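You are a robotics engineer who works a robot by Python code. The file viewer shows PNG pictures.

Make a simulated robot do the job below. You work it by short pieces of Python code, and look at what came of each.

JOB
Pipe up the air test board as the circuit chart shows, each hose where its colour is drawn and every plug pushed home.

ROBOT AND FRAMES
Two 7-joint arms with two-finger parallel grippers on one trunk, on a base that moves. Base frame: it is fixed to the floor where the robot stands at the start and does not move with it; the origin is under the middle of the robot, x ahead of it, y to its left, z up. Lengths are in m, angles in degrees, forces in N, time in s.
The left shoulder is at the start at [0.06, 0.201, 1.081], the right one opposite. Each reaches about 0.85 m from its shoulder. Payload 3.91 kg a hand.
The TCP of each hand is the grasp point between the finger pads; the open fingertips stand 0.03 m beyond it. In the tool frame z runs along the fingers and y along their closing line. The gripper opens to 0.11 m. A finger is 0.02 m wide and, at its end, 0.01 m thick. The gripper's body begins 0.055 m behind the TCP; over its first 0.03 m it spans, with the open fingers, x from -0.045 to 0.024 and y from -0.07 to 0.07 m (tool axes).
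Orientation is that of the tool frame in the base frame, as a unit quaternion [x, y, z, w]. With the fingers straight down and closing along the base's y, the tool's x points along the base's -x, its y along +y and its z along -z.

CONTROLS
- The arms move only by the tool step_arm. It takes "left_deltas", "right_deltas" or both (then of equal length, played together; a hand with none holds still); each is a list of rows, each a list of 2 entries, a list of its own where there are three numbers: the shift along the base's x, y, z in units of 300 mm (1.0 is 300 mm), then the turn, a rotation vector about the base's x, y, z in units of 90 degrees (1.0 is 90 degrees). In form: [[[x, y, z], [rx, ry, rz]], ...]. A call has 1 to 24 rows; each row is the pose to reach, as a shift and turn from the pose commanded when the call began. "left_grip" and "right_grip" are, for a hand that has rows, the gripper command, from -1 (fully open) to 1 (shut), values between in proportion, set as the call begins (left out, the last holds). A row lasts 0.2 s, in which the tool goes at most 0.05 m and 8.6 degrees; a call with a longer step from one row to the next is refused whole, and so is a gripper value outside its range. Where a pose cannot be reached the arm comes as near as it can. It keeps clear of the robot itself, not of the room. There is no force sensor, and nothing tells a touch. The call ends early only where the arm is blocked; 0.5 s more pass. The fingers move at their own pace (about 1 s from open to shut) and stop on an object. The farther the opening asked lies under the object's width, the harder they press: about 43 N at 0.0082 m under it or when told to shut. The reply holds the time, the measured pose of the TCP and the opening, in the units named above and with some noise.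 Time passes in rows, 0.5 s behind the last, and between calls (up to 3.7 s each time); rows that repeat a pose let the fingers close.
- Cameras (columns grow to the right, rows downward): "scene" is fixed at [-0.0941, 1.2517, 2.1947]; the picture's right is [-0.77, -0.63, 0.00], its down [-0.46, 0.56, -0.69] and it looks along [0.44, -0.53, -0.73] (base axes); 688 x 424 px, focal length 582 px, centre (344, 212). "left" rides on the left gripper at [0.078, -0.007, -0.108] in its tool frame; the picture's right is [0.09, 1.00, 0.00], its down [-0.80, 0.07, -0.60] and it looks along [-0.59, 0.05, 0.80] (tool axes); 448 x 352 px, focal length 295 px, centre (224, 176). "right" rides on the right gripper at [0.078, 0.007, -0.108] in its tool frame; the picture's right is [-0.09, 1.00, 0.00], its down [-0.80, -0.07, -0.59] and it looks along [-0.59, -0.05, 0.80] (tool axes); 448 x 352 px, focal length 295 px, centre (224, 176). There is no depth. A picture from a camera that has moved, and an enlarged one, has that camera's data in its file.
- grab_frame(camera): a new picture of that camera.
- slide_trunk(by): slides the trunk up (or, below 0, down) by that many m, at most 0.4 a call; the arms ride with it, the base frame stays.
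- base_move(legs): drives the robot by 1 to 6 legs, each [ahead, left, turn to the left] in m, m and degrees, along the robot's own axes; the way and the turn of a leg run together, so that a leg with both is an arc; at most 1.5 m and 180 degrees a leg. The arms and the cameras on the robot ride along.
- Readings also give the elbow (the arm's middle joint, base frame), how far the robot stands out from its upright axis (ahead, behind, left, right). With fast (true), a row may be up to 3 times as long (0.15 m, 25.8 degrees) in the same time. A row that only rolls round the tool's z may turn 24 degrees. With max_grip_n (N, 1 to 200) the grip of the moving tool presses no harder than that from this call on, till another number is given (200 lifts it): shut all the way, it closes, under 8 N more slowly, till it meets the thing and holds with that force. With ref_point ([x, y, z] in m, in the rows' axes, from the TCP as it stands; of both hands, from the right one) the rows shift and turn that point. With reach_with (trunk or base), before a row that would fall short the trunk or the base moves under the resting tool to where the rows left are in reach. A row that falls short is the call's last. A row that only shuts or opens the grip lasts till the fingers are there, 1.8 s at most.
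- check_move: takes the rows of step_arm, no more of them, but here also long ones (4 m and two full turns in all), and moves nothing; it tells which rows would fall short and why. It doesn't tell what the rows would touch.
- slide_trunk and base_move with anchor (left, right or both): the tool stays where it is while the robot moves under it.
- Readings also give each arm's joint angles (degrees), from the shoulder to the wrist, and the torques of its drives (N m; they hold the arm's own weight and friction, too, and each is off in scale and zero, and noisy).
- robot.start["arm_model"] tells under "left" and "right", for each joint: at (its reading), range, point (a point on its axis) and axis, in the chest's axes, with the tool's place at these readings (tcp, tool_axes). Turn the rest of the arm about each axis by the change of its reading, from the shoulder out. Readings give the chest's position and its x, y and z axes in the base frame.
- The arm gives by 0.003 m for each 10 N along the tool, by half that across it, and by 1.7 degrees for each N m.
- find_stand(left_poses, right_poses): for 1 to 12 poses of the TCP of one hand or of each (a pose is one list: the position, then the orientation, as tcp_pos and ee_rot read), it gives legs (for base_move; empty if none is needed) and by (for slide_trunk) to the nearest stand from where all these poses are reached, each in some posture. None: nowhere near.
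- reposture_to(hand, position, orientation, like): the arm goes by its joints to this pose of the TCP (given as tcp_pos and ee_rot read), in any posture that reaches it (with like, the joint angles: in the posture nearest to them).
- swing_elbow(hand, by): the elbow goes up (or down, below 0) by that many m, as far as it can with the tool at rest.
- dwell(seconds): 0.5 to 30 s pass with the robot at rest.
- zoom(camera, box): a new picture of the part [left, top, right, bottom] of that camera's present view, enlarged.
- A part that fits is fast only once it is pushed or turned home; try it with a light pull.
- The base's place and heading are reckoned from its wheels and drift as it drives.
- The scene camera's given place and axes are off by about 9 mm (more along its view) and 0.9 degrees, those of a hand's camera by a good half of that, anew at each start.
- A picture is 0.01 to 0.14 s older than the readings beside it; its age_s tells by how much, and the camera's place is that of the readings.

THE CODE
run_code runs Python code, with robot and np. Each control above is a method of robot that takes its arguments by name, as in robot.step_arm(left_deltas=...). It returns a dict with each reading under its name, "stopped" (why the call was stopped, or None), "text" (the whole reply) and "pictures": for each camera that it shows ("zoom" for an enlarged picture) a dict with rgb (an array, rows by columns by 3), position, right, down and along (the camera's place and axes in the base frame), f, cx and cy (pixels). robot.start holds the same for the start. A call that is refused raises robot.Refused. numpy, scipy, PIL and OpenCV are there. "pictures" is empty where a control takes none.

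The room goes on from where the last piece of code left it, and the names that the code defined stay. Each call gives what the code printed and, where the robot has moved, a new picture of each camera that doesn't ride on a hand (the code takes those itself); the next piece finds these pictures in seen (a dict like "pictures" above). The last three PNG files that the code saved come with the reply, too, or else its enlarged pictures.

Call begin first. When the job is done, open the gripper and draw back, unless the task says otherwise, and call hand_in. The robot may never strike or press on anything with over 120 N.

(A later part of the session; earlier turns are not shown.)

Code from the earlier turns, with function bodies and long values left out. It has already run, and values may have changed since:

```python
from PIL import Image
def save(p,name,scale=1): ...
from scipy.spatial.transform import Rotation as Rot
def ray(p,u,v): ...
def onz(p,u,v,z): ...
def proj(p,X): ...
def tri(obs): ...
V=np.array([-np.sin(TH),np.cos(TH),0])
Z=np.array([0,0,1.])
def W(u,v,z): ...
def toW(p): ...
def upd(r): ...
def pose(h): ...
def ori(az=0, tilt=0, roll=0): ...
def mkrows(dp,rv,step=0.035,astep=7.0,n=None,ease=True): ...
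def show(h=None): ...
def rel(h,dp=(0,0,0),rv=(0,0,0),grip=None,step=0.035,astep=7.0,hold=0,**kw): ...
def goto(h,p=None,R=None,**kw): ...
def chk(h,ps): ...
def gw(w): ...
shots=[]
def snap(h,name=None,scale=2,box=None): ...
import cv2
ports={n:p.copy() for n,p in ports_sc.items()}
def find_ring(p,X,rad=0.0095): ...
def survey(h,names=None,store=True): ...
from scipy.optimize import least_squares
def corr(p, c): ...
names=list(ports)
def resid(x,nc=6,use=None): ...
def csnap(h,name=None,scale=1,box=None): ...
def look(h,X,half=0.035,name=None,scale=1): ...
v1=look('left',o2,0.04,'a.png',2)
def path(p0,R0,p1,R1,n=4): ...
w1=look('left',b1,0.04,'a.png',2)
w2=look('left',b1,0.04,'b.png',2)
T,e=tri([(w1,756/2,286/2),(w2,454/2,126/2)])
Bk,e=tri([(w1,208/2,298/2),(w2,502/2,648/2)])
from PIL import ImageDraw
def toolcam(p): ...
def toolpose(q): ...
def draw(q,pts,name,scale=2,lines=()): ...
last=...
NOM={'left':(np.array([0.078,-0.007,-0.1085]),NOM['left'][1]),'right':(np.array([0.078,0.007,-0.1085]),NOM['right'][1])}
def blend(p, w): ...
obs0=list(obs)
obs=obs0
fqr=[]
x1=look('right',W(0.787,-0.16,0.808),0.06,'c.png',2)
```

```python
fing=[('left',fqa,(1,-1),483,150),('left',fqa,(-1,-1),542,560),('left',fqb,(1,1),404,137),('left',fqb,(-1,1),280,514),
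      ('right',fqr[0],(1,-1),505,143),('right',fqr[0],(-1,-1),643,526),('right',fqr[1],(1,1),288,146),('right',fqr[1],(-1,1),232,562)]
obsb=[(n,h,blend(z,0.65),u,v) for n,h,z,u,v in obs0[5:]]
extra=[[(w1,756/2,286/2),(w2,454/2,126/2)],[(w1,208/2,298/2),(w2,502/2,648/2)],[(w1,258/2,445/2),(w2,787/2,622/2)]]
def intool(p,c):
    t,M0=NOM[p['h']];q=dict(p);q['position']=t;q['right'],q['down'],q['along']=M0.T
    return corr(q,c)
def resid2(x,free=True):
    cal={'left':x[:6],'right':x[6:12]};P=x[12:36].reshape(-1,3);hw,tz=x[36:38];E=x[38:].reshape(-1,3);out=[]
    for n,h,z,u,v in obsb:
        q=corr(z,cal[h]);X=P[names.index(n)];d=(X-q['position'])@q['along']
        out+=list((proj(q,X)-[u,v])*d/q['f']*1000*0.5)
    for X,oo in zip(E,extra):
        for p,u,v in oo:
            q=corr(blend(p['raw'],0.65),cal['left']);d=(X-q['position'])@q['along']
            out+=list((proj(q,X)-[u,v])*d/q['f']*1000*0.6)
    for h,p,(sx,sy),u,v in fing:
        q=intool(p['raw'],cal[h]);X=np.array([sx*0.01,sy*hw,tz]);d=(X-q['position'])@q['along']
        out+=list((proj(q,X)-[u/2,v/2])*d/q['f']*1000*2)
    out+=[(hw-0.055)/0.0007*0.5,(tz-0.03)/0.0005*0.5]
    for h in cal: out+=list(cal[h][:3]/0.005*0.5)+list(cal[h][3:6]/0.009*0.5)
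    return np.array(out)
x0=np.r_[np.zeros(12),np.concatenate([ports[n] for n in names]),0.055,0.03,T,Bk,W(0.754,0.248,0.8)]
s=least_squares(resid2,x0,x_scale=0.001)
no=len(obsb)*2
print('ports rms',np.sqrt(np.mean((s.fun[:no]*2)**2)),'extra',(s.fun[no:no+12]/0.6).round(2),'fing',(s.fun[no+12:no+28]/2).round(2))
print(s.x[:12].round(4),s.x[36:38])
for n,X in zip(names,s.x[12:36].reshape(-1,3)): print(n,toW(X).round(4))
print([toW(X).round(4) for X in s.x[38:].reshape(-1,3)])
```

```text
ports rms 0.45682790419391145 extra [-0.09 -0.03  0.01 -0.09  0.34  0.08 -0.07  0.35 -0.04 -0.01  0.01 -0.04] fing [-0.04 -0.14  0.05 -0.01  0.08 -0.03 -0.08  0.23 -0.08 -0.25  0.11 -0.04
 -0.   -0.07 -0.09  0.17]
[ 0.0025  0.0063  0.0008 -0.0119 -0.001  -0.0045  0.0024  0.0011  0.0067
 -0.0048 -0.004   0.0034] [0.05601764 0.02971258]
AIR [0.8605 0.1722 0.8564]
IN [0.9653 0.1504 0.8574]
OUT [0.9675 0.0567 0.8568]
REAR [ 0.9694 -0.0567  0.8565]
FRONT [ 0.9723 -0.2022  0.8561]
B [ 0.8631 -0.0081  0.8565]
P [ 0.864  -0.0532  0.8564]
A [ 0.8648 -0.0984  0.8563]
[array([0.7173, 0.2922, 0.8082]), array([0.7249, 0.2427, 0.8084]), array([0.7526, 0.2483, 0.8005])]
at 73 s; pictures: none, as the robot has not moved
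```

```python
cal={'left':s.x[:6].copy(),'right':s.x[6:12].copy()}
for n,X in zip(names,s.x[12:36].reshape(-1,3)): ports[n]=X.copy();ports[n][2]=0.8565
ZT=0.8005;ZA=0.8082
def fix(p):
    p=p.get('raw',p);q=corr(blend(p,0.65),cal[p['h']]);q['raw']=p;return q
def csnap(h,name=None,scale=1,box=None):
    p=snap(h,name,scale,box)
    return p if h=='scene' else fix(p)
def toolpose(q):
    p=blend(q.get('raw',q),0.65);t,M0=NOM[p['h']];M=np.stack([p['right'],p['down'],p['along']],1)
    Rm=Rot.from_matrix(M@M0.T);return np.array(p['position'])-Rm.apply(t),Rm
from scipy.ndimage import distance_transform_edt as edt, map_coordinates, binary_fill_holes
from scipy.spatial import ConvexHull
HUE=dict(blue=(200,240),green=(115,160),yellow=(40,62),orange=(8,30))
def pmask(q,col):
    im=cv2.GaussianBlur(np.asarray(q['rgb']).astype(np.float32)/255,(0,0),0.7)
    H,S,Vv=cv2.split(cv2.cvtColor(im,cv2.COLOR_RGB2HSV))
    lo,hi=HUE[col]
    m=((H>lo)&(H<hi)&(S>0.42)&(Vv>0.12))|((H>32)&(H<68)&(S>0.38)&(Vv>0.12))
    m=cv2.morphologyEx(m.astype(np.uint8),cv2.MORPH_CLOSE,np.ones((5,5),np.uint8))
    return binary_fill_holes(m)
def sdf(m): return np.where(m,-(edt(m)-0.5),edt(~m)-0.5)
RB,LB,RP,LP=0.0076,0.0262,0.00305,0.014
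def basis(d):
    a=np.cross(d,[0.3,0.5,0.8]);a/=np.linalg.norm(a);return a,np.cross(d,a)
def projN(p,X):
    d=X-np.array(p['position']);z=d@np.array(p['along'])
    return np.stack([p['cx']+p['f']*(d@p['right'])/z,p['cy']+p['f']*(d@p['down'])/z],1)
def sil(q,F,d):
    a,b=basis(d);t=np.linspace(0,2*np.pi,72,endpoint=False)
    def ringl(s,r): return np.stack([r*np.cos(t),r*np.sin(t),np.full_like(t,s)],1)
    B3=np.stack([a,b,d],1);res=[];hulls=[]
    for L in (np.vstack([ringl(0,RB-0.0002),ringl(-0.0004,RB),ringl(-LB+0.001,RB),ringl(-LB,RB-0.001)]),np.vstack([ringl(0,RP),ringl(LP-0.0013,RP),ringl(LP,RP-0.001)])):
        uv=projN(q,F+L@B3.T);hv=ConvexHull(uv).vertices;pts=[]
        seg=L[hv];u2=uv[hv];n=len(hv);ln=np.linalg.norm(np.roll(u2,-1,0)-u2,axis=1);cs=np.r_[0,np.cumsum(ln)]
        ss=np.linspace(0,cs[-1],70,endpoint=False);segc=np.vstack([seg,seg[:1]])
        res.append(np.stack([np.interp(ss,cs,segc[:,k]) for k in range(3)],1));hulls.append(u2.astype(np.float32))
    out=[]
    for i in (0,1):
        uv=projN(q,F+res[i]@B3.T)
        keep=[cv2.pointPolygonTest(hulls[1-i],(float(u),float(v)),True)<-1.5 and 2<u<q['rgb'].shape[1]-2 and 2<v<q['rgb'].shape[0]-2 for u,v in uv]
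        out.append(res[i][keep])
    return np.vstack(out)
def fitplug(qs,col,F,d,flat=False,prior=None,smin=-1,iters=5):
    F=np.array(F,float);d=np.array(d,float);d/=np.linalg.norm(d);D=[sdf(pmask(q,col)) for q in qs]
    for it in range(iters):
        a,b=basis(d);Ls=[sil(q,F,d) for q in qs];Ls=[L[L[:,2]>smin] for L in Ls];B3=np.stack([a,b,d],1)
        def app(x):
            if flat: return F+np.r_[x[:2],0]*1e-3,Rot.from_rotvec([0,0,x[2]*0.05]).as_matrix()@B3
            return F+x[:3]*1e-3,Rot.from_rotvec((a*x[3]+b*x[4])*0.05).as_matrix()@B3
        def f(x):
            F2,B2=app(x);o=[]
            for q,L,Dd in zip(qs,Ls,D):
                uv=projN(q,F2+L@B2.T);k=(F2-q['position'])@q['along']/q['f']*1000
                o.append(map_coordinates(Dd,[uv[:,1]-0.5,uv[:,0]-0.5],order=1,mode='nearest')*k)
            if prior is not None: o.append(np.atleast_1d(prior(F2,B2[:,2])))
            return np.concatenate(o)
        r=least_squares(f,np.zeros(3 if flat else 5),loss='cauchy' if it>0 else 'soft_l1',f_scale=[2,1,0.5,0.3,0.3,0.3,0.3,0.3][it],diff_step=None)
        F,B2=app(r.x);d=B2[:,2]
    return F,d,float(np.mean(np.abs(r.fun)<0.3))
def overlay(q,F=None,d=None,ring=None,scale=2):
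    im=Image.fromarray(np.asarray(q['rgb']).astype(np.uint8));im=im.resize((int(im.width*scale),int(im.height*scale)),Image.LANCZOS);dr=ImageDraw.Draw(im);P=[]
    if F is not None:
        a,b=basis(d);P+=list(F+sil(q,F,d)@np.stack([a,b,d],1).T)
    if ring is not None: P+=[ring+0.0095*np.array([np.cos(t),np.sin(t),0]) for t in np.linspace(0,6.28,40)]+[ring]
    for u,v in projN(q,np.array(P))*scale: dr.ellipse([u-1,v-1,u+1,v+1],fill=(255,0,255))
    return im
def strip(ims,name):
    Wd=sum(i.width for i in ims);o=Image.new('RGB',(Wd,max(i.height for i in ims)));x=0
    for i in ims: o.paste(i,(x,0));x+=i.width
    o.save(name)
w1,w2,x1,v1=[fix(q) for q in (w1,w2,x1,v1)]
Fb,db,g=fitplug([w1,w2],'blue',W(0.72,0.278,0.808),V);print(toW(Fb).round(4),toW(db).round(3),g)
F2,d2,g=fitplug([x1],'blue',onz(x1,281/2,416/2,ZA),onz(x1,90,218,ZA)-onz(x1,270,177,ZA),flat=True);print(toW(F2).round(4),toW(d2).round(3),g)
strip([overlay(w1,Fb,db,scale=1.2),overlay(w2,Fb,db,scale=1.2),overlay(x1,F2,d2,scale=1.2)],'a.png')
for uv in [(542,352),(640,315),(760,289),(890,262)]: print('hose',toW(onz(x1,uv[0]/2,uv[1]/2,0.803)).round(4))
for uv in [(20,468),(640,412),(880,388)]: print('edge bottom',toW(onz(x1,uv[0]/2,uv[1]/2,ZT)).round(4))
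for uv in [(20,505),(640,447),(880,424)]: print('edge top',[toW(onz(x1,uv[0]/2,uv[1]/2,z)).round(4) for z in (0.8085,0.8125)])
```

```text
[0.7195 0.2783 0.8081] [-0.158  0.987  0.005] 0.7763713080168776
[ 0.7938 -0.1857  0.8082] [ 0.159 -0.987  0.   ] 0.7521367521367521
hose [ 0.7897 -0.1494  0.803 ]
hose [ 0.7857 -0.136   0.803 ]
hose [ 0.7835 -0.12    0.803 ]
hose [ 0.7813 -0.103   0.803 ]
edge bottom [ 0.8014 -0.2246  0.8005]
edge bottom [ 0.8004 -0.1359  0.8005]
edge bottom [ 0.7997 -0.1025  0.8005]
edge top [array([ 0.8035, -0.2237,  0.8085]), array([ 0.8018, -0.2227,  0.8125])]
edge top [array([ 0.8021, -0.1367,  0.8085]), array([ 0.8004, -0.1371,  0.8125])]
edge top [array([ 0.8015, -0.104 ,  0.8085]), array([ 0.7998, -0.1049,  0.8125])]
at 73 s; pictures: a.png
```

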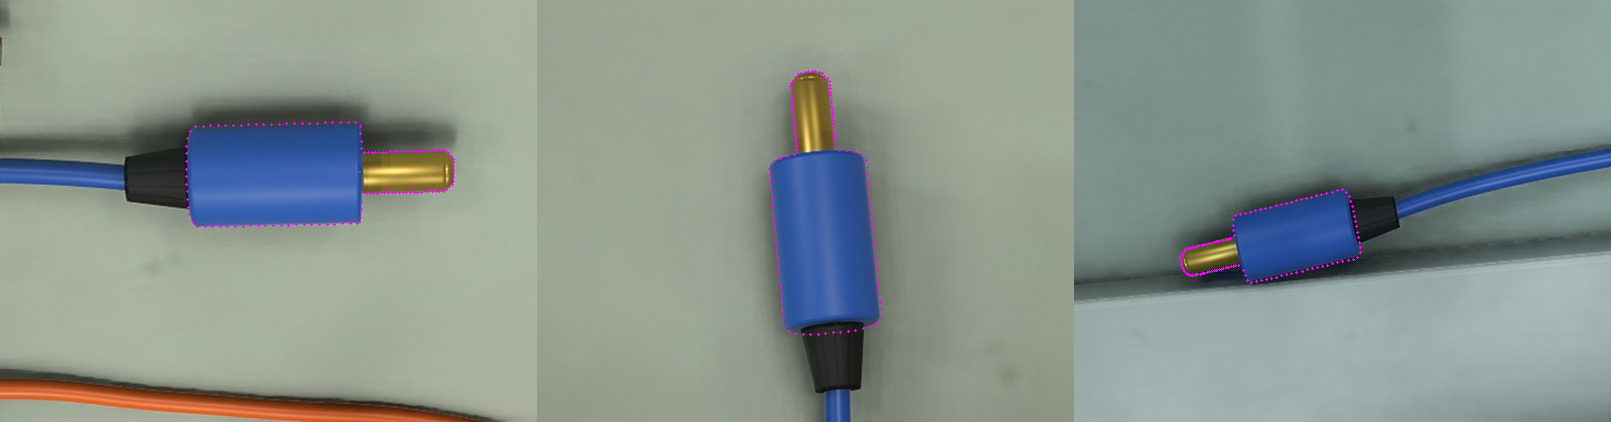

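```python
def best(h): return toolpose(csnap(h))
def goto(h,p=None,R=None,**kw):
    p0,R0=best(h)
    dp=np.zeros(3) if p is None else np.array(p)-p0
    rv=np.zeros(3) if R is None else (R*R0.inv()).as_rotvec()
    return rel(h,dp,rv,**kw)
goto('right',W(0.780,-0.105,0.90),ori(90,0),grip=gw(0.013))
goto('right',W(0.780,-0.105,0.85),ori(90,0),step=0.02,hold=1);show('right')
q=look('right',W(0.782,-0.115,0.803),0.045)
P,R=toolpose(q);print(toW(P))
L=[]
for sy in (-1,1):
    L.append([np.r_[(P+R.apply([x,sy*y,0.03]))[:2],ZT] for x,y in [(-.01,.0065),(.01,.0065),(.01,.0165),(-.01,.0165),(-.01,.0065)]])
draw(q,[],'a.png',2,L);csnap('right','b.png',2);
```

```text
right W [ 0.7814 -0.1043  0.8499] z [-0.003  0.    -1.   ] x [-0.003 -1.    -0.   ] w 0.013 q [7.0, 57.9, 21.1, 83.6, -48.9, 54.3, -50.6] elb [ 0.58 -0.27  1.24]
[ 0.78145504 -0.10398771  0.8496556 ]
at 77 s; pictures: scene, a.png, b.png
```

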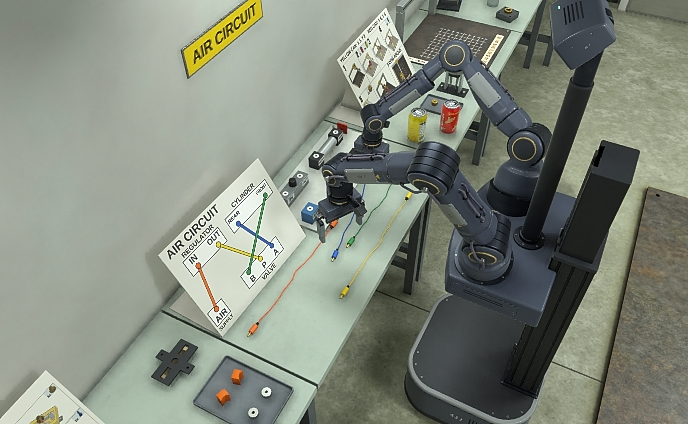

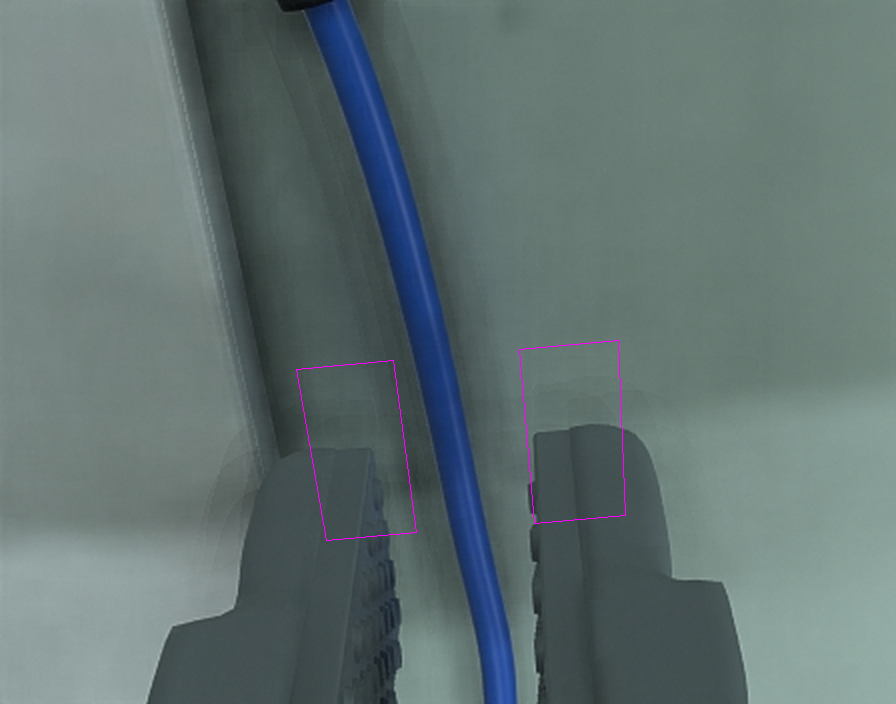

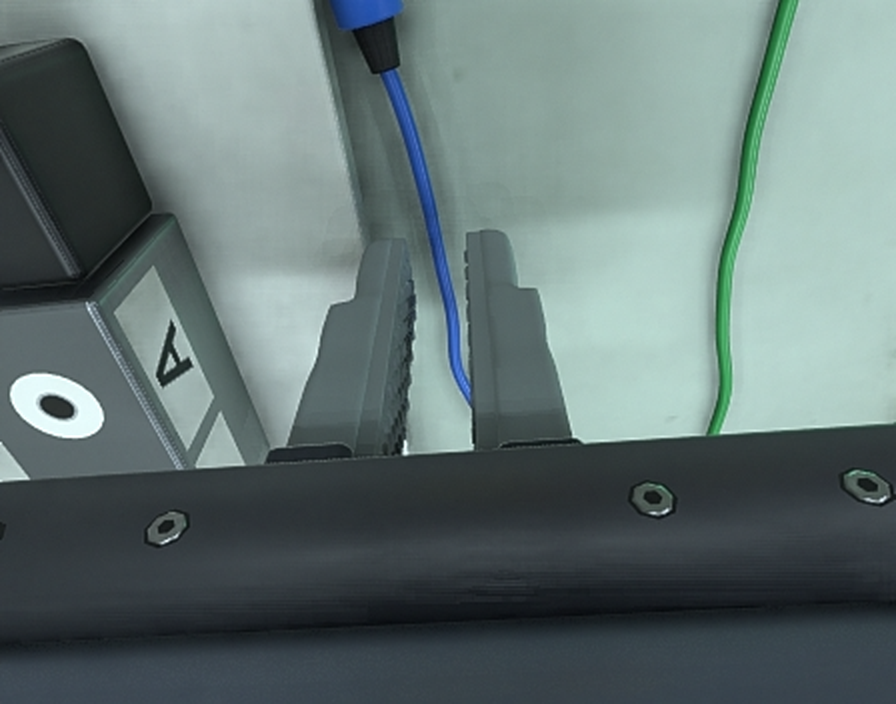

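```python
rel('right',W(-0.0012,0,-0.0192),step=0.008,hold=1);show('right')
rel('right',grip=gw(0.0028),hold=3);show('right')
csnap('right','a.png',2)
rel('right',W(0,0,0.003),hold=0)
rel('right',W(-0.035,0.01,0.0),step=0.007,hold=1);show('right')
csnap('right','b.png',2);
```

```text
right W [ 0.7775 -0.1028  0.8303] z [-0.003  0.    -1.   ] x [-0.003 -1.    -0.   ] w 0.013 q [7.1, 59.7, 20.0, 83.8, -50.0, 52.2, -49.7] elb [ 0.59 -0.26  1.23]
right W [ 0.7776 -0.1031  0.8308] z [-0.003 -0.003 -1.   ] x [-0.003 -1.     0.003] w 0.0037 q [7.1, 59.7, 20.0, 83.7, -49.9, 52.3, -49.8] elb [ 0.59 -0.26  1.23]
right W [ 0.7441 -0.0945  0.8348] z [-0.003 -0.003 -1.   ] x [-0.003 -1.     0.003] w 0.0037 q [6.4, 56.7, 20.0, 91.9, -52.2, 49.0, -43.8] elb [ 0.58 -0.26  1.25]
at 82 s; pictures: scene, a.png, b.png
```

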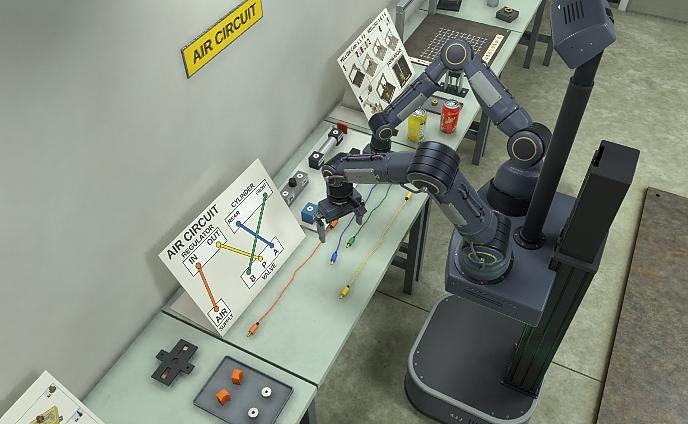

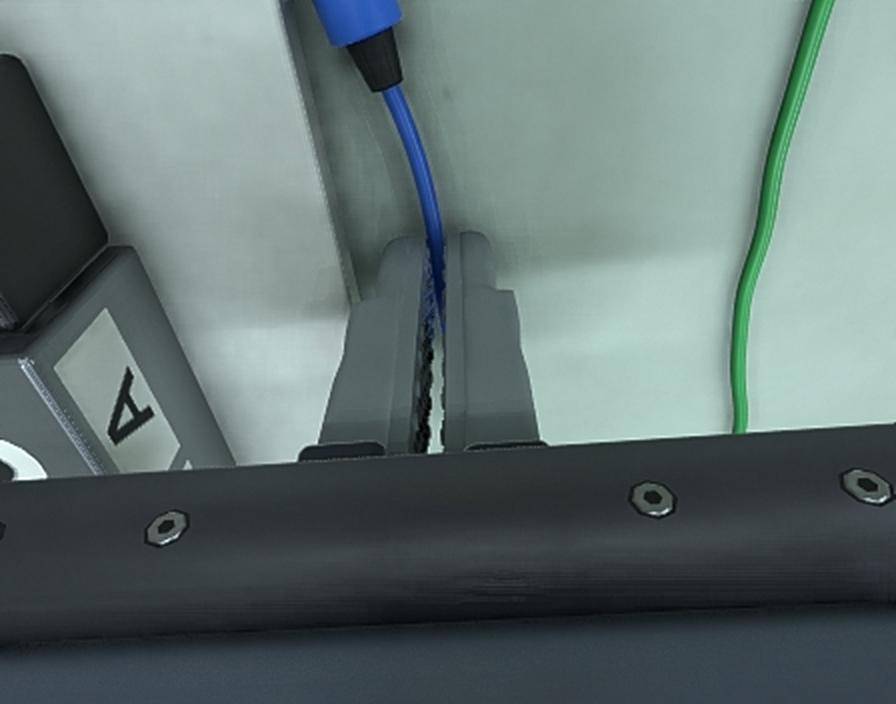

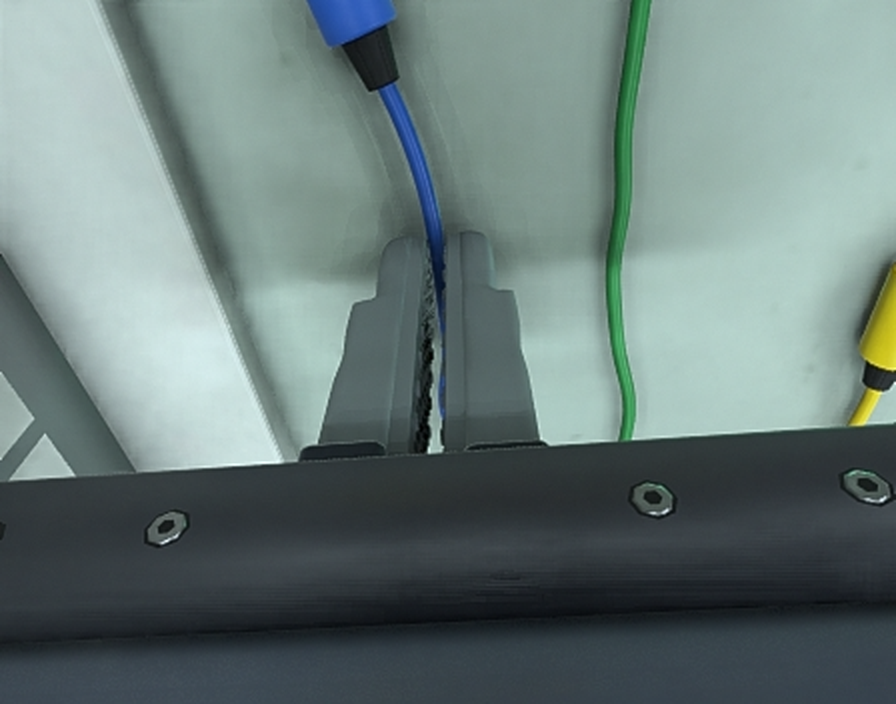

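```python
rel('right',W(0,0,-0.002))
rel('right',grip=gw(0.02),hold=2)
rel('right',W(0,0,0.12),step=0.02)
goto('right',W(0.72,-0.22,1.03),ori(60,0))
AA=40
def graspR(d,a=AA):
    d=np.array([d[0],d[1],0]);d/=np.linalg.norm(d);a=np.radians(a)
    z=np.cos(a)*d-np.sin(a)*Z;x=np.sin(a)*d+np.cos(a)*Z
    return Rot.from_matrix(np.stack([x,np.cross(z,x),z],1))
def graspP(F,d,a=AA,back=0.018,clear=0.0012):
    R=graspR(d,a);d=np.array([d[0],d[1],0]);d/=np.linalg.norm(d)
    C=F-back*d;C[2]=ZT+clear
    return C-R.apply([-0.01,0,0.0297]),R
P,R=graspP(Fb,db);print(toW(P))
print(chk('left',[(P+0.07*Z,R),(P,R)]))
goto('left',P+0.07*Z,R,grip=gw(0.032),hold=1);show('left')
q=look('left',Fb-0.005*db,0.045)
Fb,db,g=fitplug([q],'blue',Fb,db,flat=True);print(toW(Fb).round(4),toW(db).round(3),g)
overlay(q,Fb,db).save('a.png');csnap('left','b.png',2);
```

```text
[0.7249032  0.24444049 0.82845124]
every row is in reach
left W [0.7251 0.2445 0.8995] z [-0.123  0.755 -0.645] x [-0.102  0.637  0.764] w 0.0316 q [-12.7, 60.5, 3.0, 86.6, -62.8, 86.0, -26.0] elb [0.58 0.23 1.26]
[0.7169 0.2926 0.8081] [-0.226  0.974  0.005] 0.6306306306306306
at 90 s; pictures: scene, a.png, b.png
```

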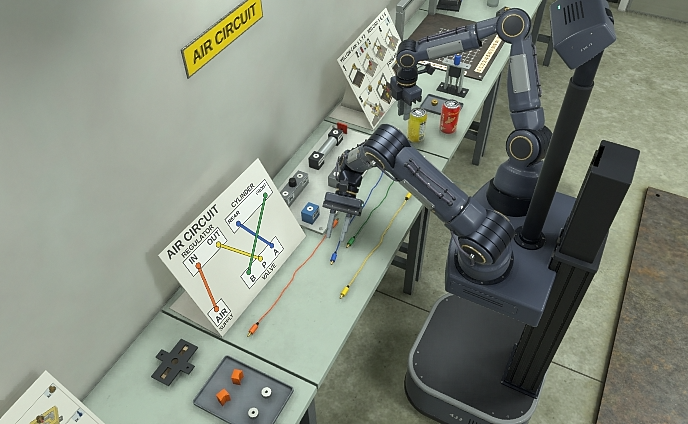

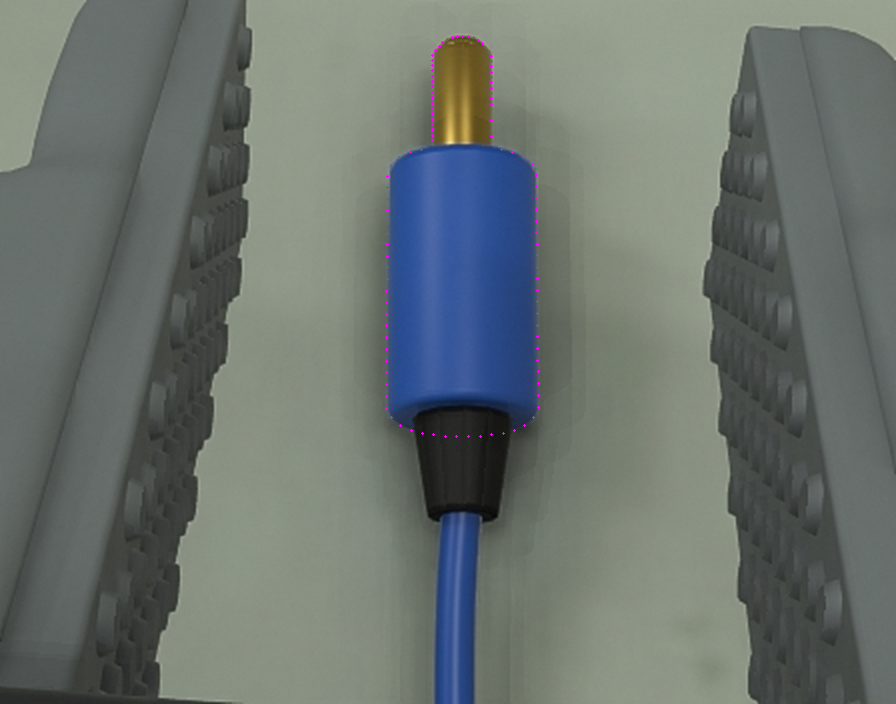

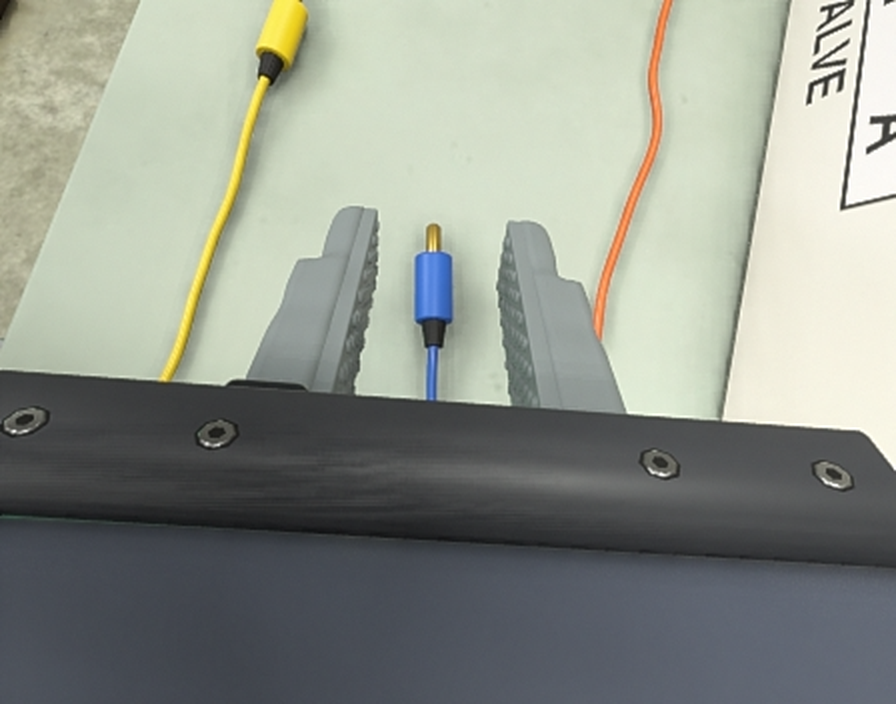

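```python
def settle_to(h,P,R,tol=0.0007,tries=2,**kw):
    for i in range(tries):
        p0,R0=best(h)
        if np.linalg.norm(P-p0)<tol and np.degrees((R*R0.inv()).magnitude())<0.35: break
        goto(h,P,R,**kw)
def pick(h,col,F,d,a=AA,back=0.018,hover=0.022,clear=0.0012):
    P,R=graspP(F,d,a,back,clear)
    goto(h,P+hover*Z,R,step=0.02,hold=1)
    q=look(h,F-0.005*d,0.04)
    F,d,g=fitplug([q],col,F,np.r_[d[:2],0],flat=True);print('refit',toW(F).round(4),toW(d).round(3),round(g,2))
    P,R=graspP(F,d,a,back,clear)
    goto(h,P+0.004*Z,R,step=0.01,hold=1)
    goto(h,P,R,step=0.004,hold=1)
    p,Rm=best(h);print('err',(toW(p-P)*1000).round(1),np.degrees((Rm*R.inv()).as_rotvec()).round(2))
    return F,d,q
Fb,db,q=pick('left','blue',Fb,db);show('left')
q2=look('left',Fb-0.005*db,0.04)
F_,d_,g=fitplug([q2],'blue',Fb,db,flat=True);P,R=toolpose(q2);print('in tool',R.inv().apply(F_-P).round(4),R.inv().apply(d_).round(3))
strip([overlay(q,Fb,db,scale=1.5),overlay(q2,F_,d_,scale=1.5)],'a.png')
```

```text
refit [0.7157 0.2918 0.8081] [-0.228  0.974  0.   ] 0.75
err [ 1.4 -0.9  0.1] [-0.09 -0.25 -0.28]
left W [0.725  0.2572 0.8286] z [-0.168  0.745 -0.646] x [-0.147  0.629  0.764] w 0.0316 q [-9.5, 69.3, 0.4, 82.5, -63.3, 81.2, -21.6] elb [0.61 0.22 1.21]
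in tool [0.0069 0.0004 0.0399] [ 0.645 -0.003  0.764]
at 93 s; pictures: scene, a.png
```

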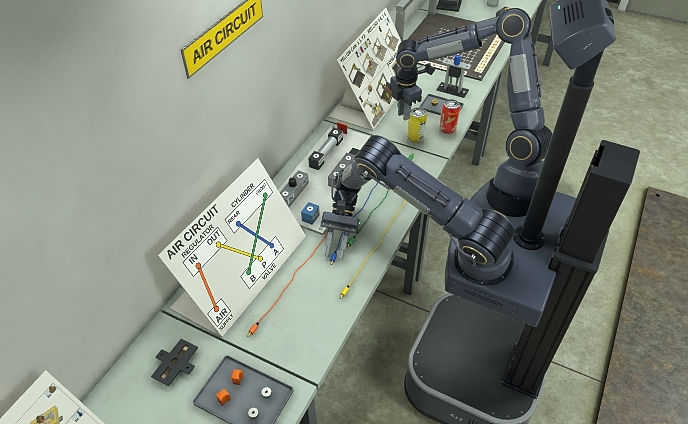

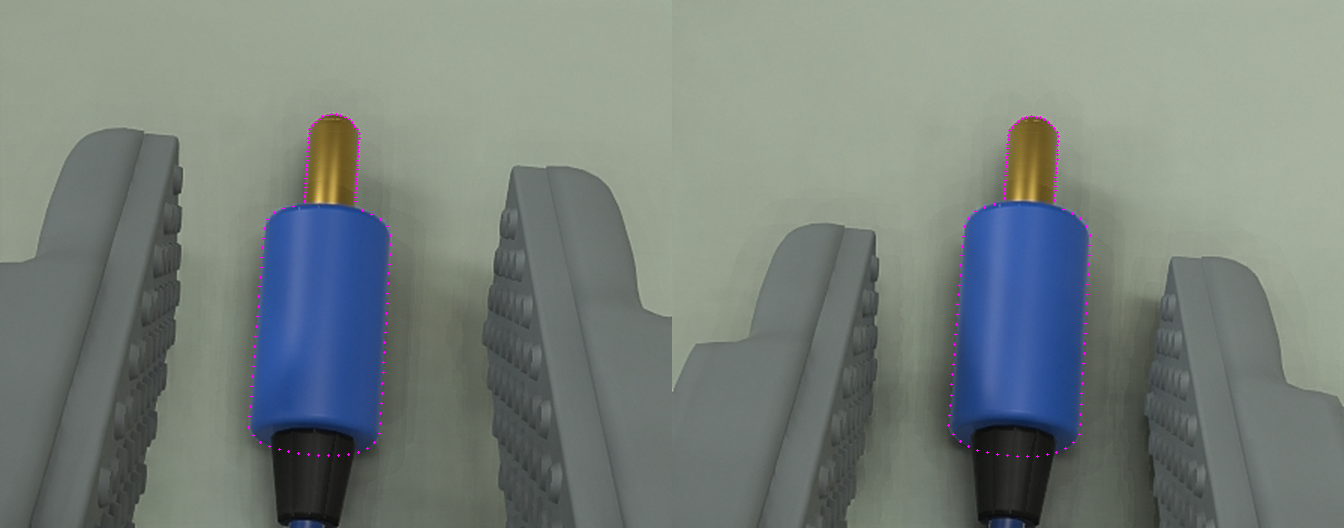

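```python
RB,LB,RP,LP=0.0075,0.026,0.003,0.014
held={}
def tcam(q):
    return intool(q['raw'],cal[q['raw']['h']])
def inhand(h,col,Ft=None,dt=None,name=None):
    # plug in the tool frame from the hand's own camera; depth along the view held by a prior
    if Ft is None: Ft,dt=held[h]['F'],held[h]['d']
    P,R=best(h);q=look(h,P+R.apply(Ft),0.03);qt=tcam(q)
    n=np.array([dt[2],0,-dt[0]]);F0=Ft.copy();d0=dt.copy()
    F,d,g=fitplug([qt],col,Ft,dt,prior=lambda F,d:[(F-F0)@n*1000*1.0,(d-d0)@n*30],smin=-0.02)
    print('in hand',F.round(4),d.round(3),'ang',np.degrees(np.arctan2(d[0],d[2])).round(1),round(g,2))
    if name: overlay(qt,F,d).save(name)
    return F,d,qt
held['left']=dict(F=R.inv().apply(F_-P),d=R.inv().apply(d_),col='blue')
rel('left',grip=gw(0.017),hold=1)
rel('left',grip=1,hold=3);show('left')
F,d,qt=inhand('left','blue')
rel('left',W(0,0,0.10),step=0.015,hold=2);show('left')
F,d,qt=inhand('left','blue',name='a.png')
csnap('scene','b.png',2,box=[280,130,430,290]);
```

```text
left W [0.7252 0.2568 0.8288] z [-0.169  0.748 -0.642] x [-0.145  0.626  0.767] w 0.0135 q [-9.5, 69.4, 0.4, 82.4, -63.2, 81.4, -21.7] elb [0.61 0.22 1.21]
in hand [0.0046 0.0001 0.0477] [ 0.657 -0.003  0.754] ang 41.1 0.98
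left W [0.7214 0.2575 0.9295] z [-0.168  0.748 -0.642] x [-0.143  0.626  0.766] w 0.0135 q [-12.1, 56.3, 2.8, 86.7, -60.4, 88.8, -27.6] elb [0.57 0.24 1.28]
in hand [0.0046 0.0001 0.0478] [ 0.666 -0.004  0.746] ang 41.8 0.97
at 97 s; pictures: scene, a.png, b.png
```

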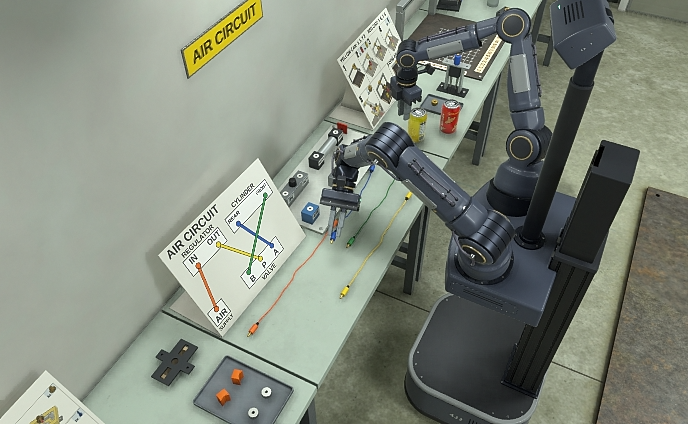

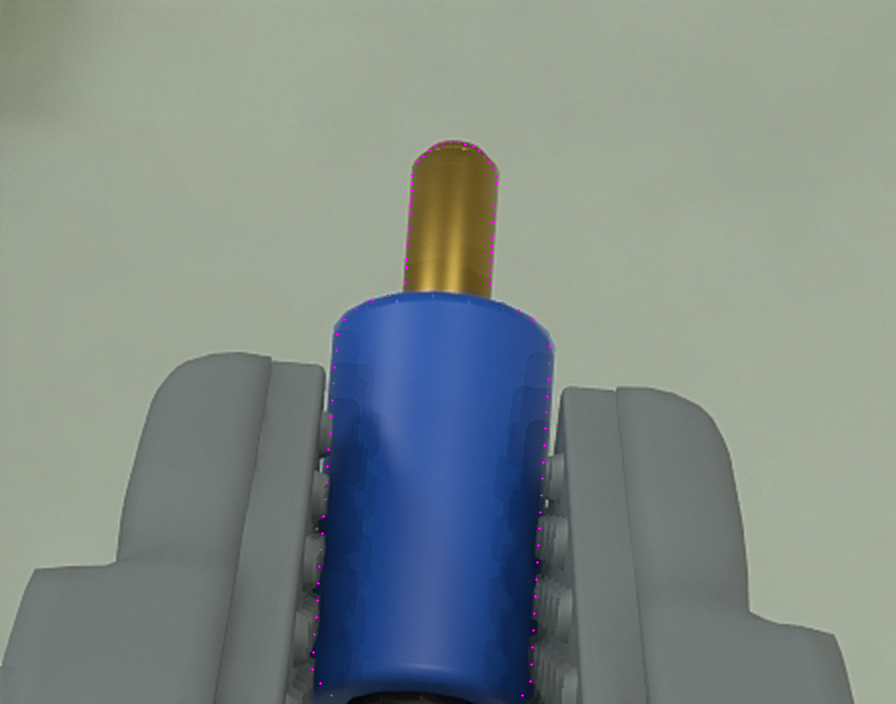

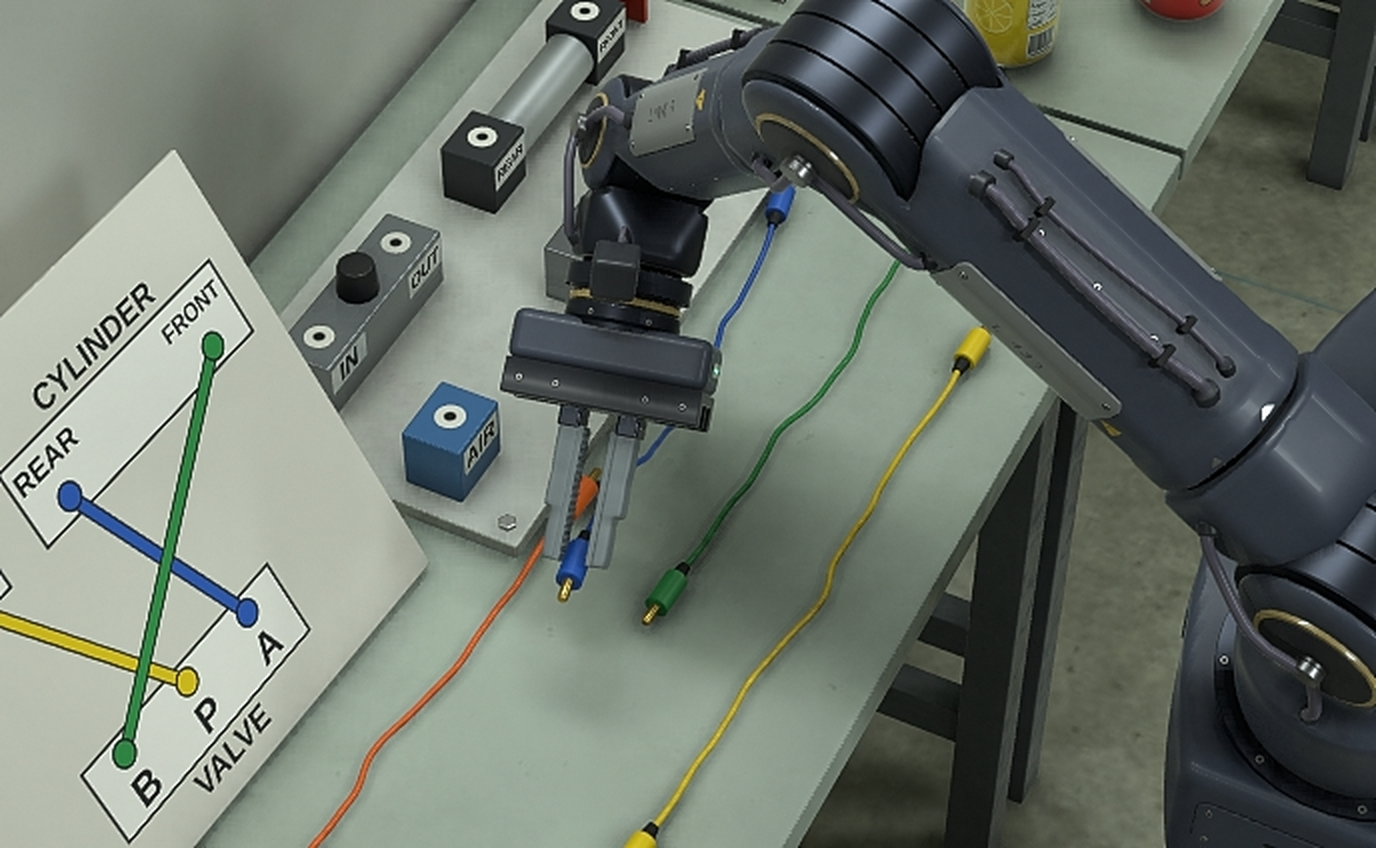

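```python
def fitplug(qs,col,F,d,flat=False,plane=None,smin=-1,iters=5):
    # flat: turn and shift only within the plane whose normal is `plane` (default: the table)
    F=np.array(F,float);d=np.array(d,float);d/=np.linalg.norm(d);D=[sdf(pmask(q,col)) for q in qs]
    nrm=Z if plane is None else np.array(plane,float);e1,e2=basis(nrm)
    for it in range(iters):
        a,b=basis(d);Ls=[sil(q,F,d) for q in qs];Ls=[L[L[:,2]>smin] for L in Ls];B3=np.stack([a,b,d],1)
        def app(x):
            if flat: return F+(e1*x[0]+e2*x[1])*1e-3,Rot.from_rotvec(nrm*x[2]*0.05).as_matrix()@B3
            return F+x[:3]*1e-3,Rot.from_rotvec((a*x[3]+b*x[4])*0.05).as_matrix()@B3
        def f(x):
            F2,B2=app(x);o=[]
            for q,L,Dd in zip(qs,Ls,D):
                uv=projN(q,F2+L@B2.T);k=(F2-q['position'])@q['along']/q['f']*1000
                o.append(map_coordinates(Dd,[uv[:,1]-0.5,uv[:,0]-0.5],order=1,mode='nearest')*k)
            return np.concatenate(o)
        r=least_squares(f,np.zeros(3 if flat else 5),loss='cauchy' if it>0 else 'soft_l1',f_scale=[2,1,0.5,0.4,0.4,0.4,0.4,0.4][it])
        F,B2=app(r.x);d=B2[:,2]
    return F,d,float(np.mean(np.abs(r.fun)<0.35))
def inhand(h,name=None):
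    Ft,dt,col=held[h]['F'],held[h]['d'],held[h]['col']
    P,R=best(h);q=look(h,P+R.apply(Ft),0.03);qt=tcam(q)
    n=np.array([dt[2],0,-dt[0]]);n/=np.linalg.norm(n)
    F,d,g=fitplug([qt],col,Ft,dt,flat=True,plane=n,smin=-0.02)
    print('in hand',F.round(4),d.round(3),'ang',np.degrees(np.arctan2(d[0],d[2])).round(1),round(g,2))
    if name: overlay(qt,F,d).save(name)
    return F,d,qt
F,d,qt=inhand('left');im1=overlay(qt,F,d,scale=1.5);im2=Image.fromarray((pmask(qt,'blue')*255).astype(np.uint8)).convert('RGB').resize(im1.size)
strip([im1,im2],'c.png')
goto('left',W(0.72,0.265,0.89),ori(-78,0),step=0.02,astep=5,hold=1)
goto('right',W(0.75,-0.14,0.97),ori(90,-10),grip=gw(0.032),hold=1);show()
csnap('right','a.png',2);csnap('scene','b.png',2,box=[280,130,430,290]);
```

```text
in hand [ 0.0073 -0.0001  0.0404] [0.645 0.004 0.764] ang 40.2 0.88
left W [0.7226 0.2667 0.8892] z [-0.003  0.006 -1.   ] x [-0.209  0.978  0.006] w 0.0134 q [17.6, 41.4, 19.5, 99.0, -45.2, 50.2, -48.2] elb [0.51 0.38 1.3 ]
right W [ 0.7488 -0.1394  0.9685] z [ 0.004 -0.172 -0.985] x [-0.002 -0.985  0.172] w 0.032 q [3.8, 41.6, 23.2, 89.8, -48.2, 69.0, -49.5] elb [ 0.52 -0.27  1.31]
at 101 s; pictures: scene, c.png, a.png, b.png
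```

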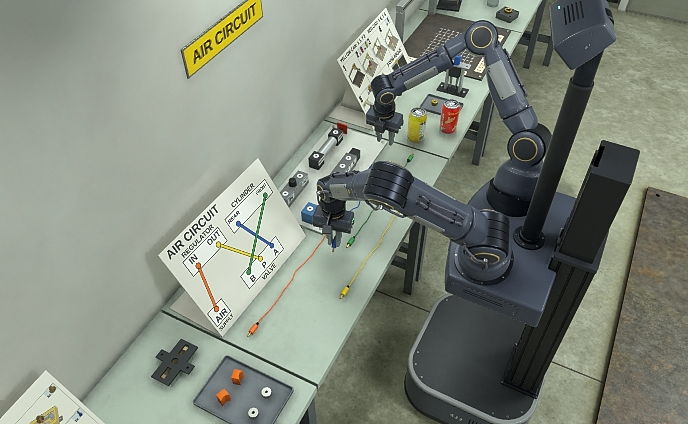

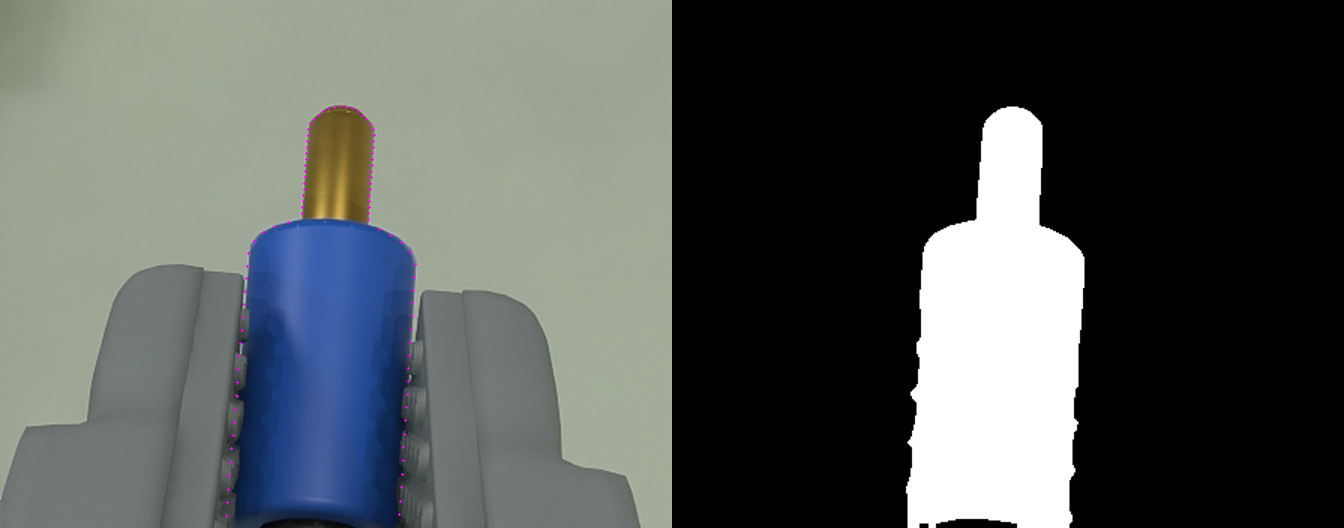

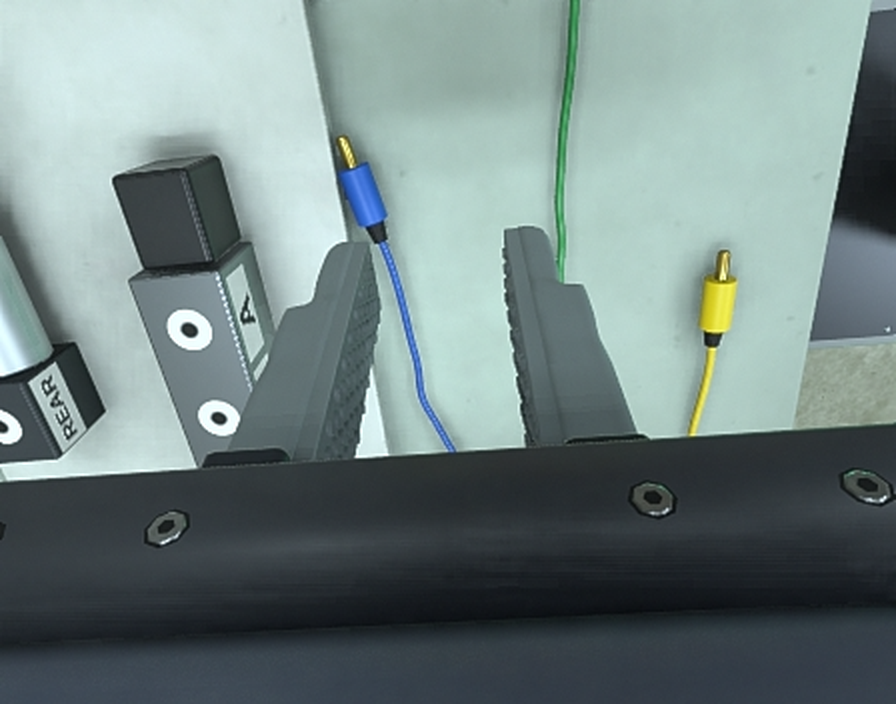

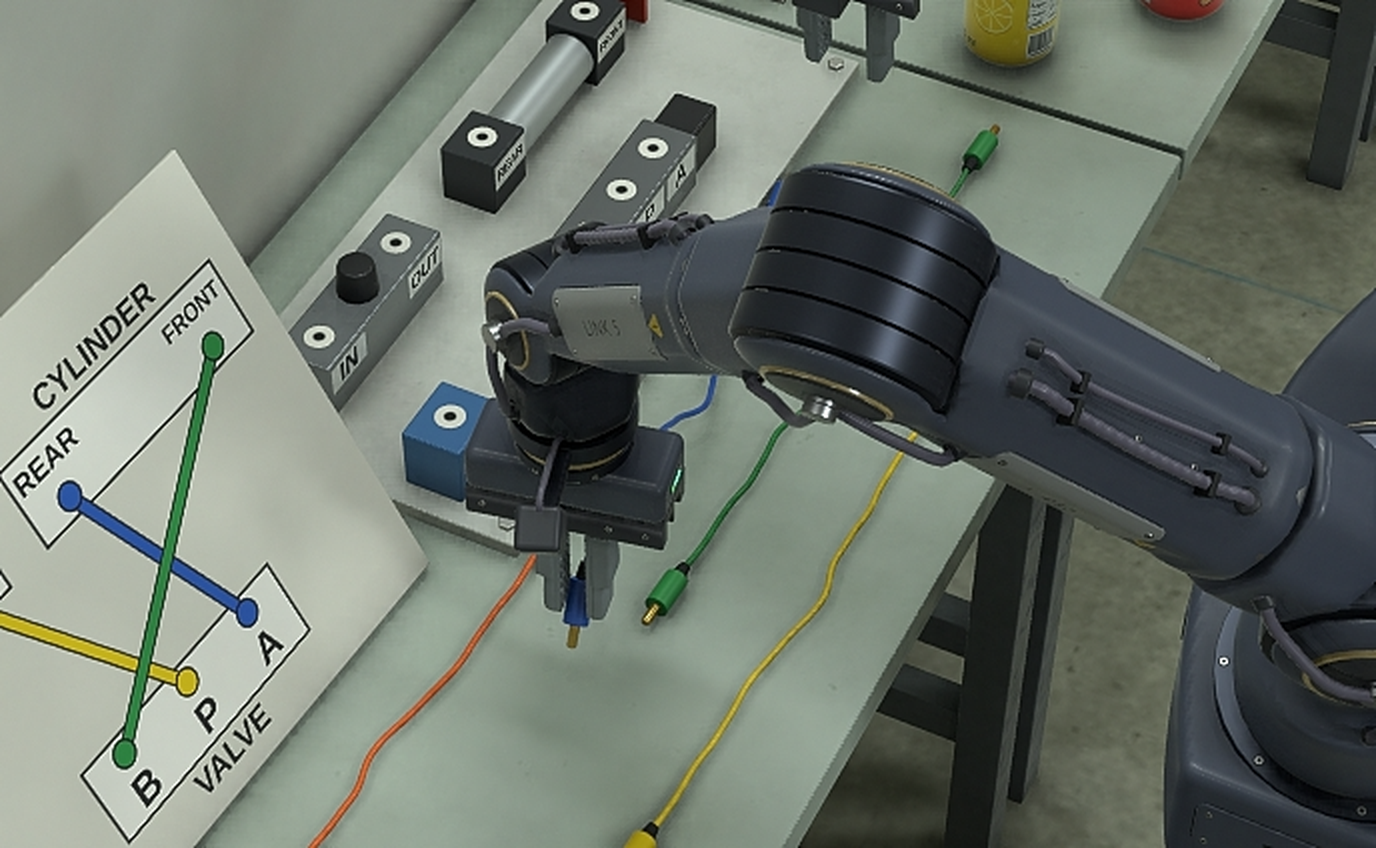

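```python
held['left'].update(F=F,d=d)
rel('left',W(-0.005,0,0),np.radians(-9)*Z,astep=2,hold=2);show('left')
q=csnap('right','a.png',2)
```

```text
left W [0.7178 0.2653 0.8882] z [-0.006  0.    -1.   ] x [-0.049  0.999  0.001] w 0.0134 q [19.0, 41.3, 21.2, 100.1, -46.5, 50.2, -56.3] elb [0.51 0.39 1.3 ]
at 102 s; pictures: scene, a.png
```

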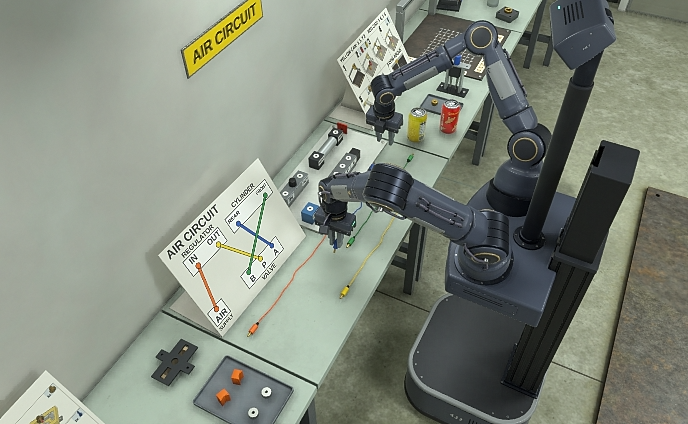

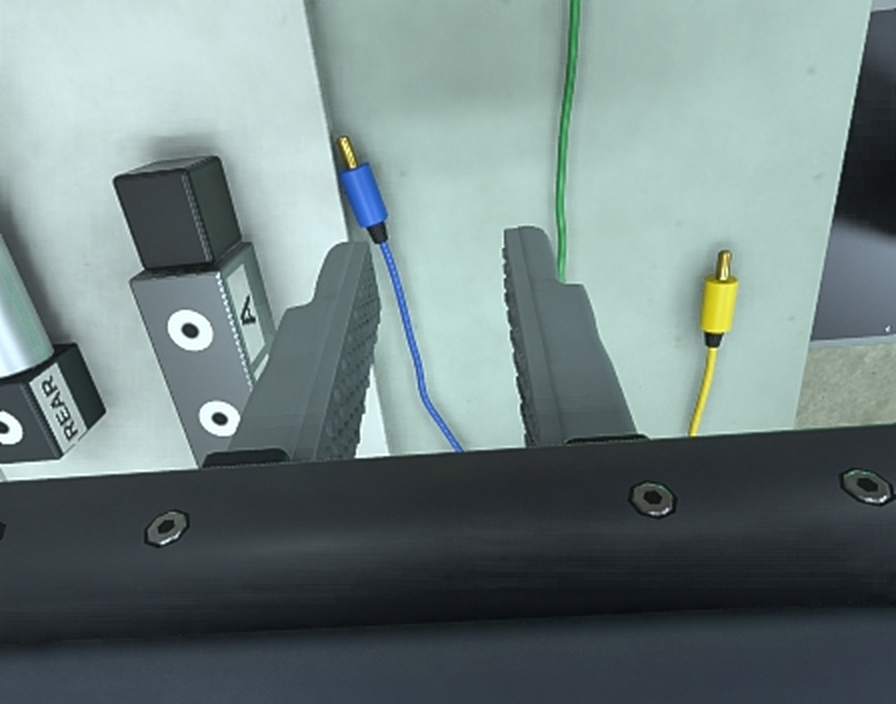

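```python
rel('left',W(-0.045,0.035,0.01),step=0.008,hold=2);show('left')
q=csnap('right','a.png',2)
```

```text
left W [0.6718 0.2994 0.8974] z [-0.004 -0.001 -1.   ] x [-0.051  0.999 -0.001] w 0.0134 q [24.9, 33.6, 21.1, 109.0, -45.7, 46.7, -60.0] elb [0.47 0.4  1.32]
at 105 s; pictures: scene, a.png
```

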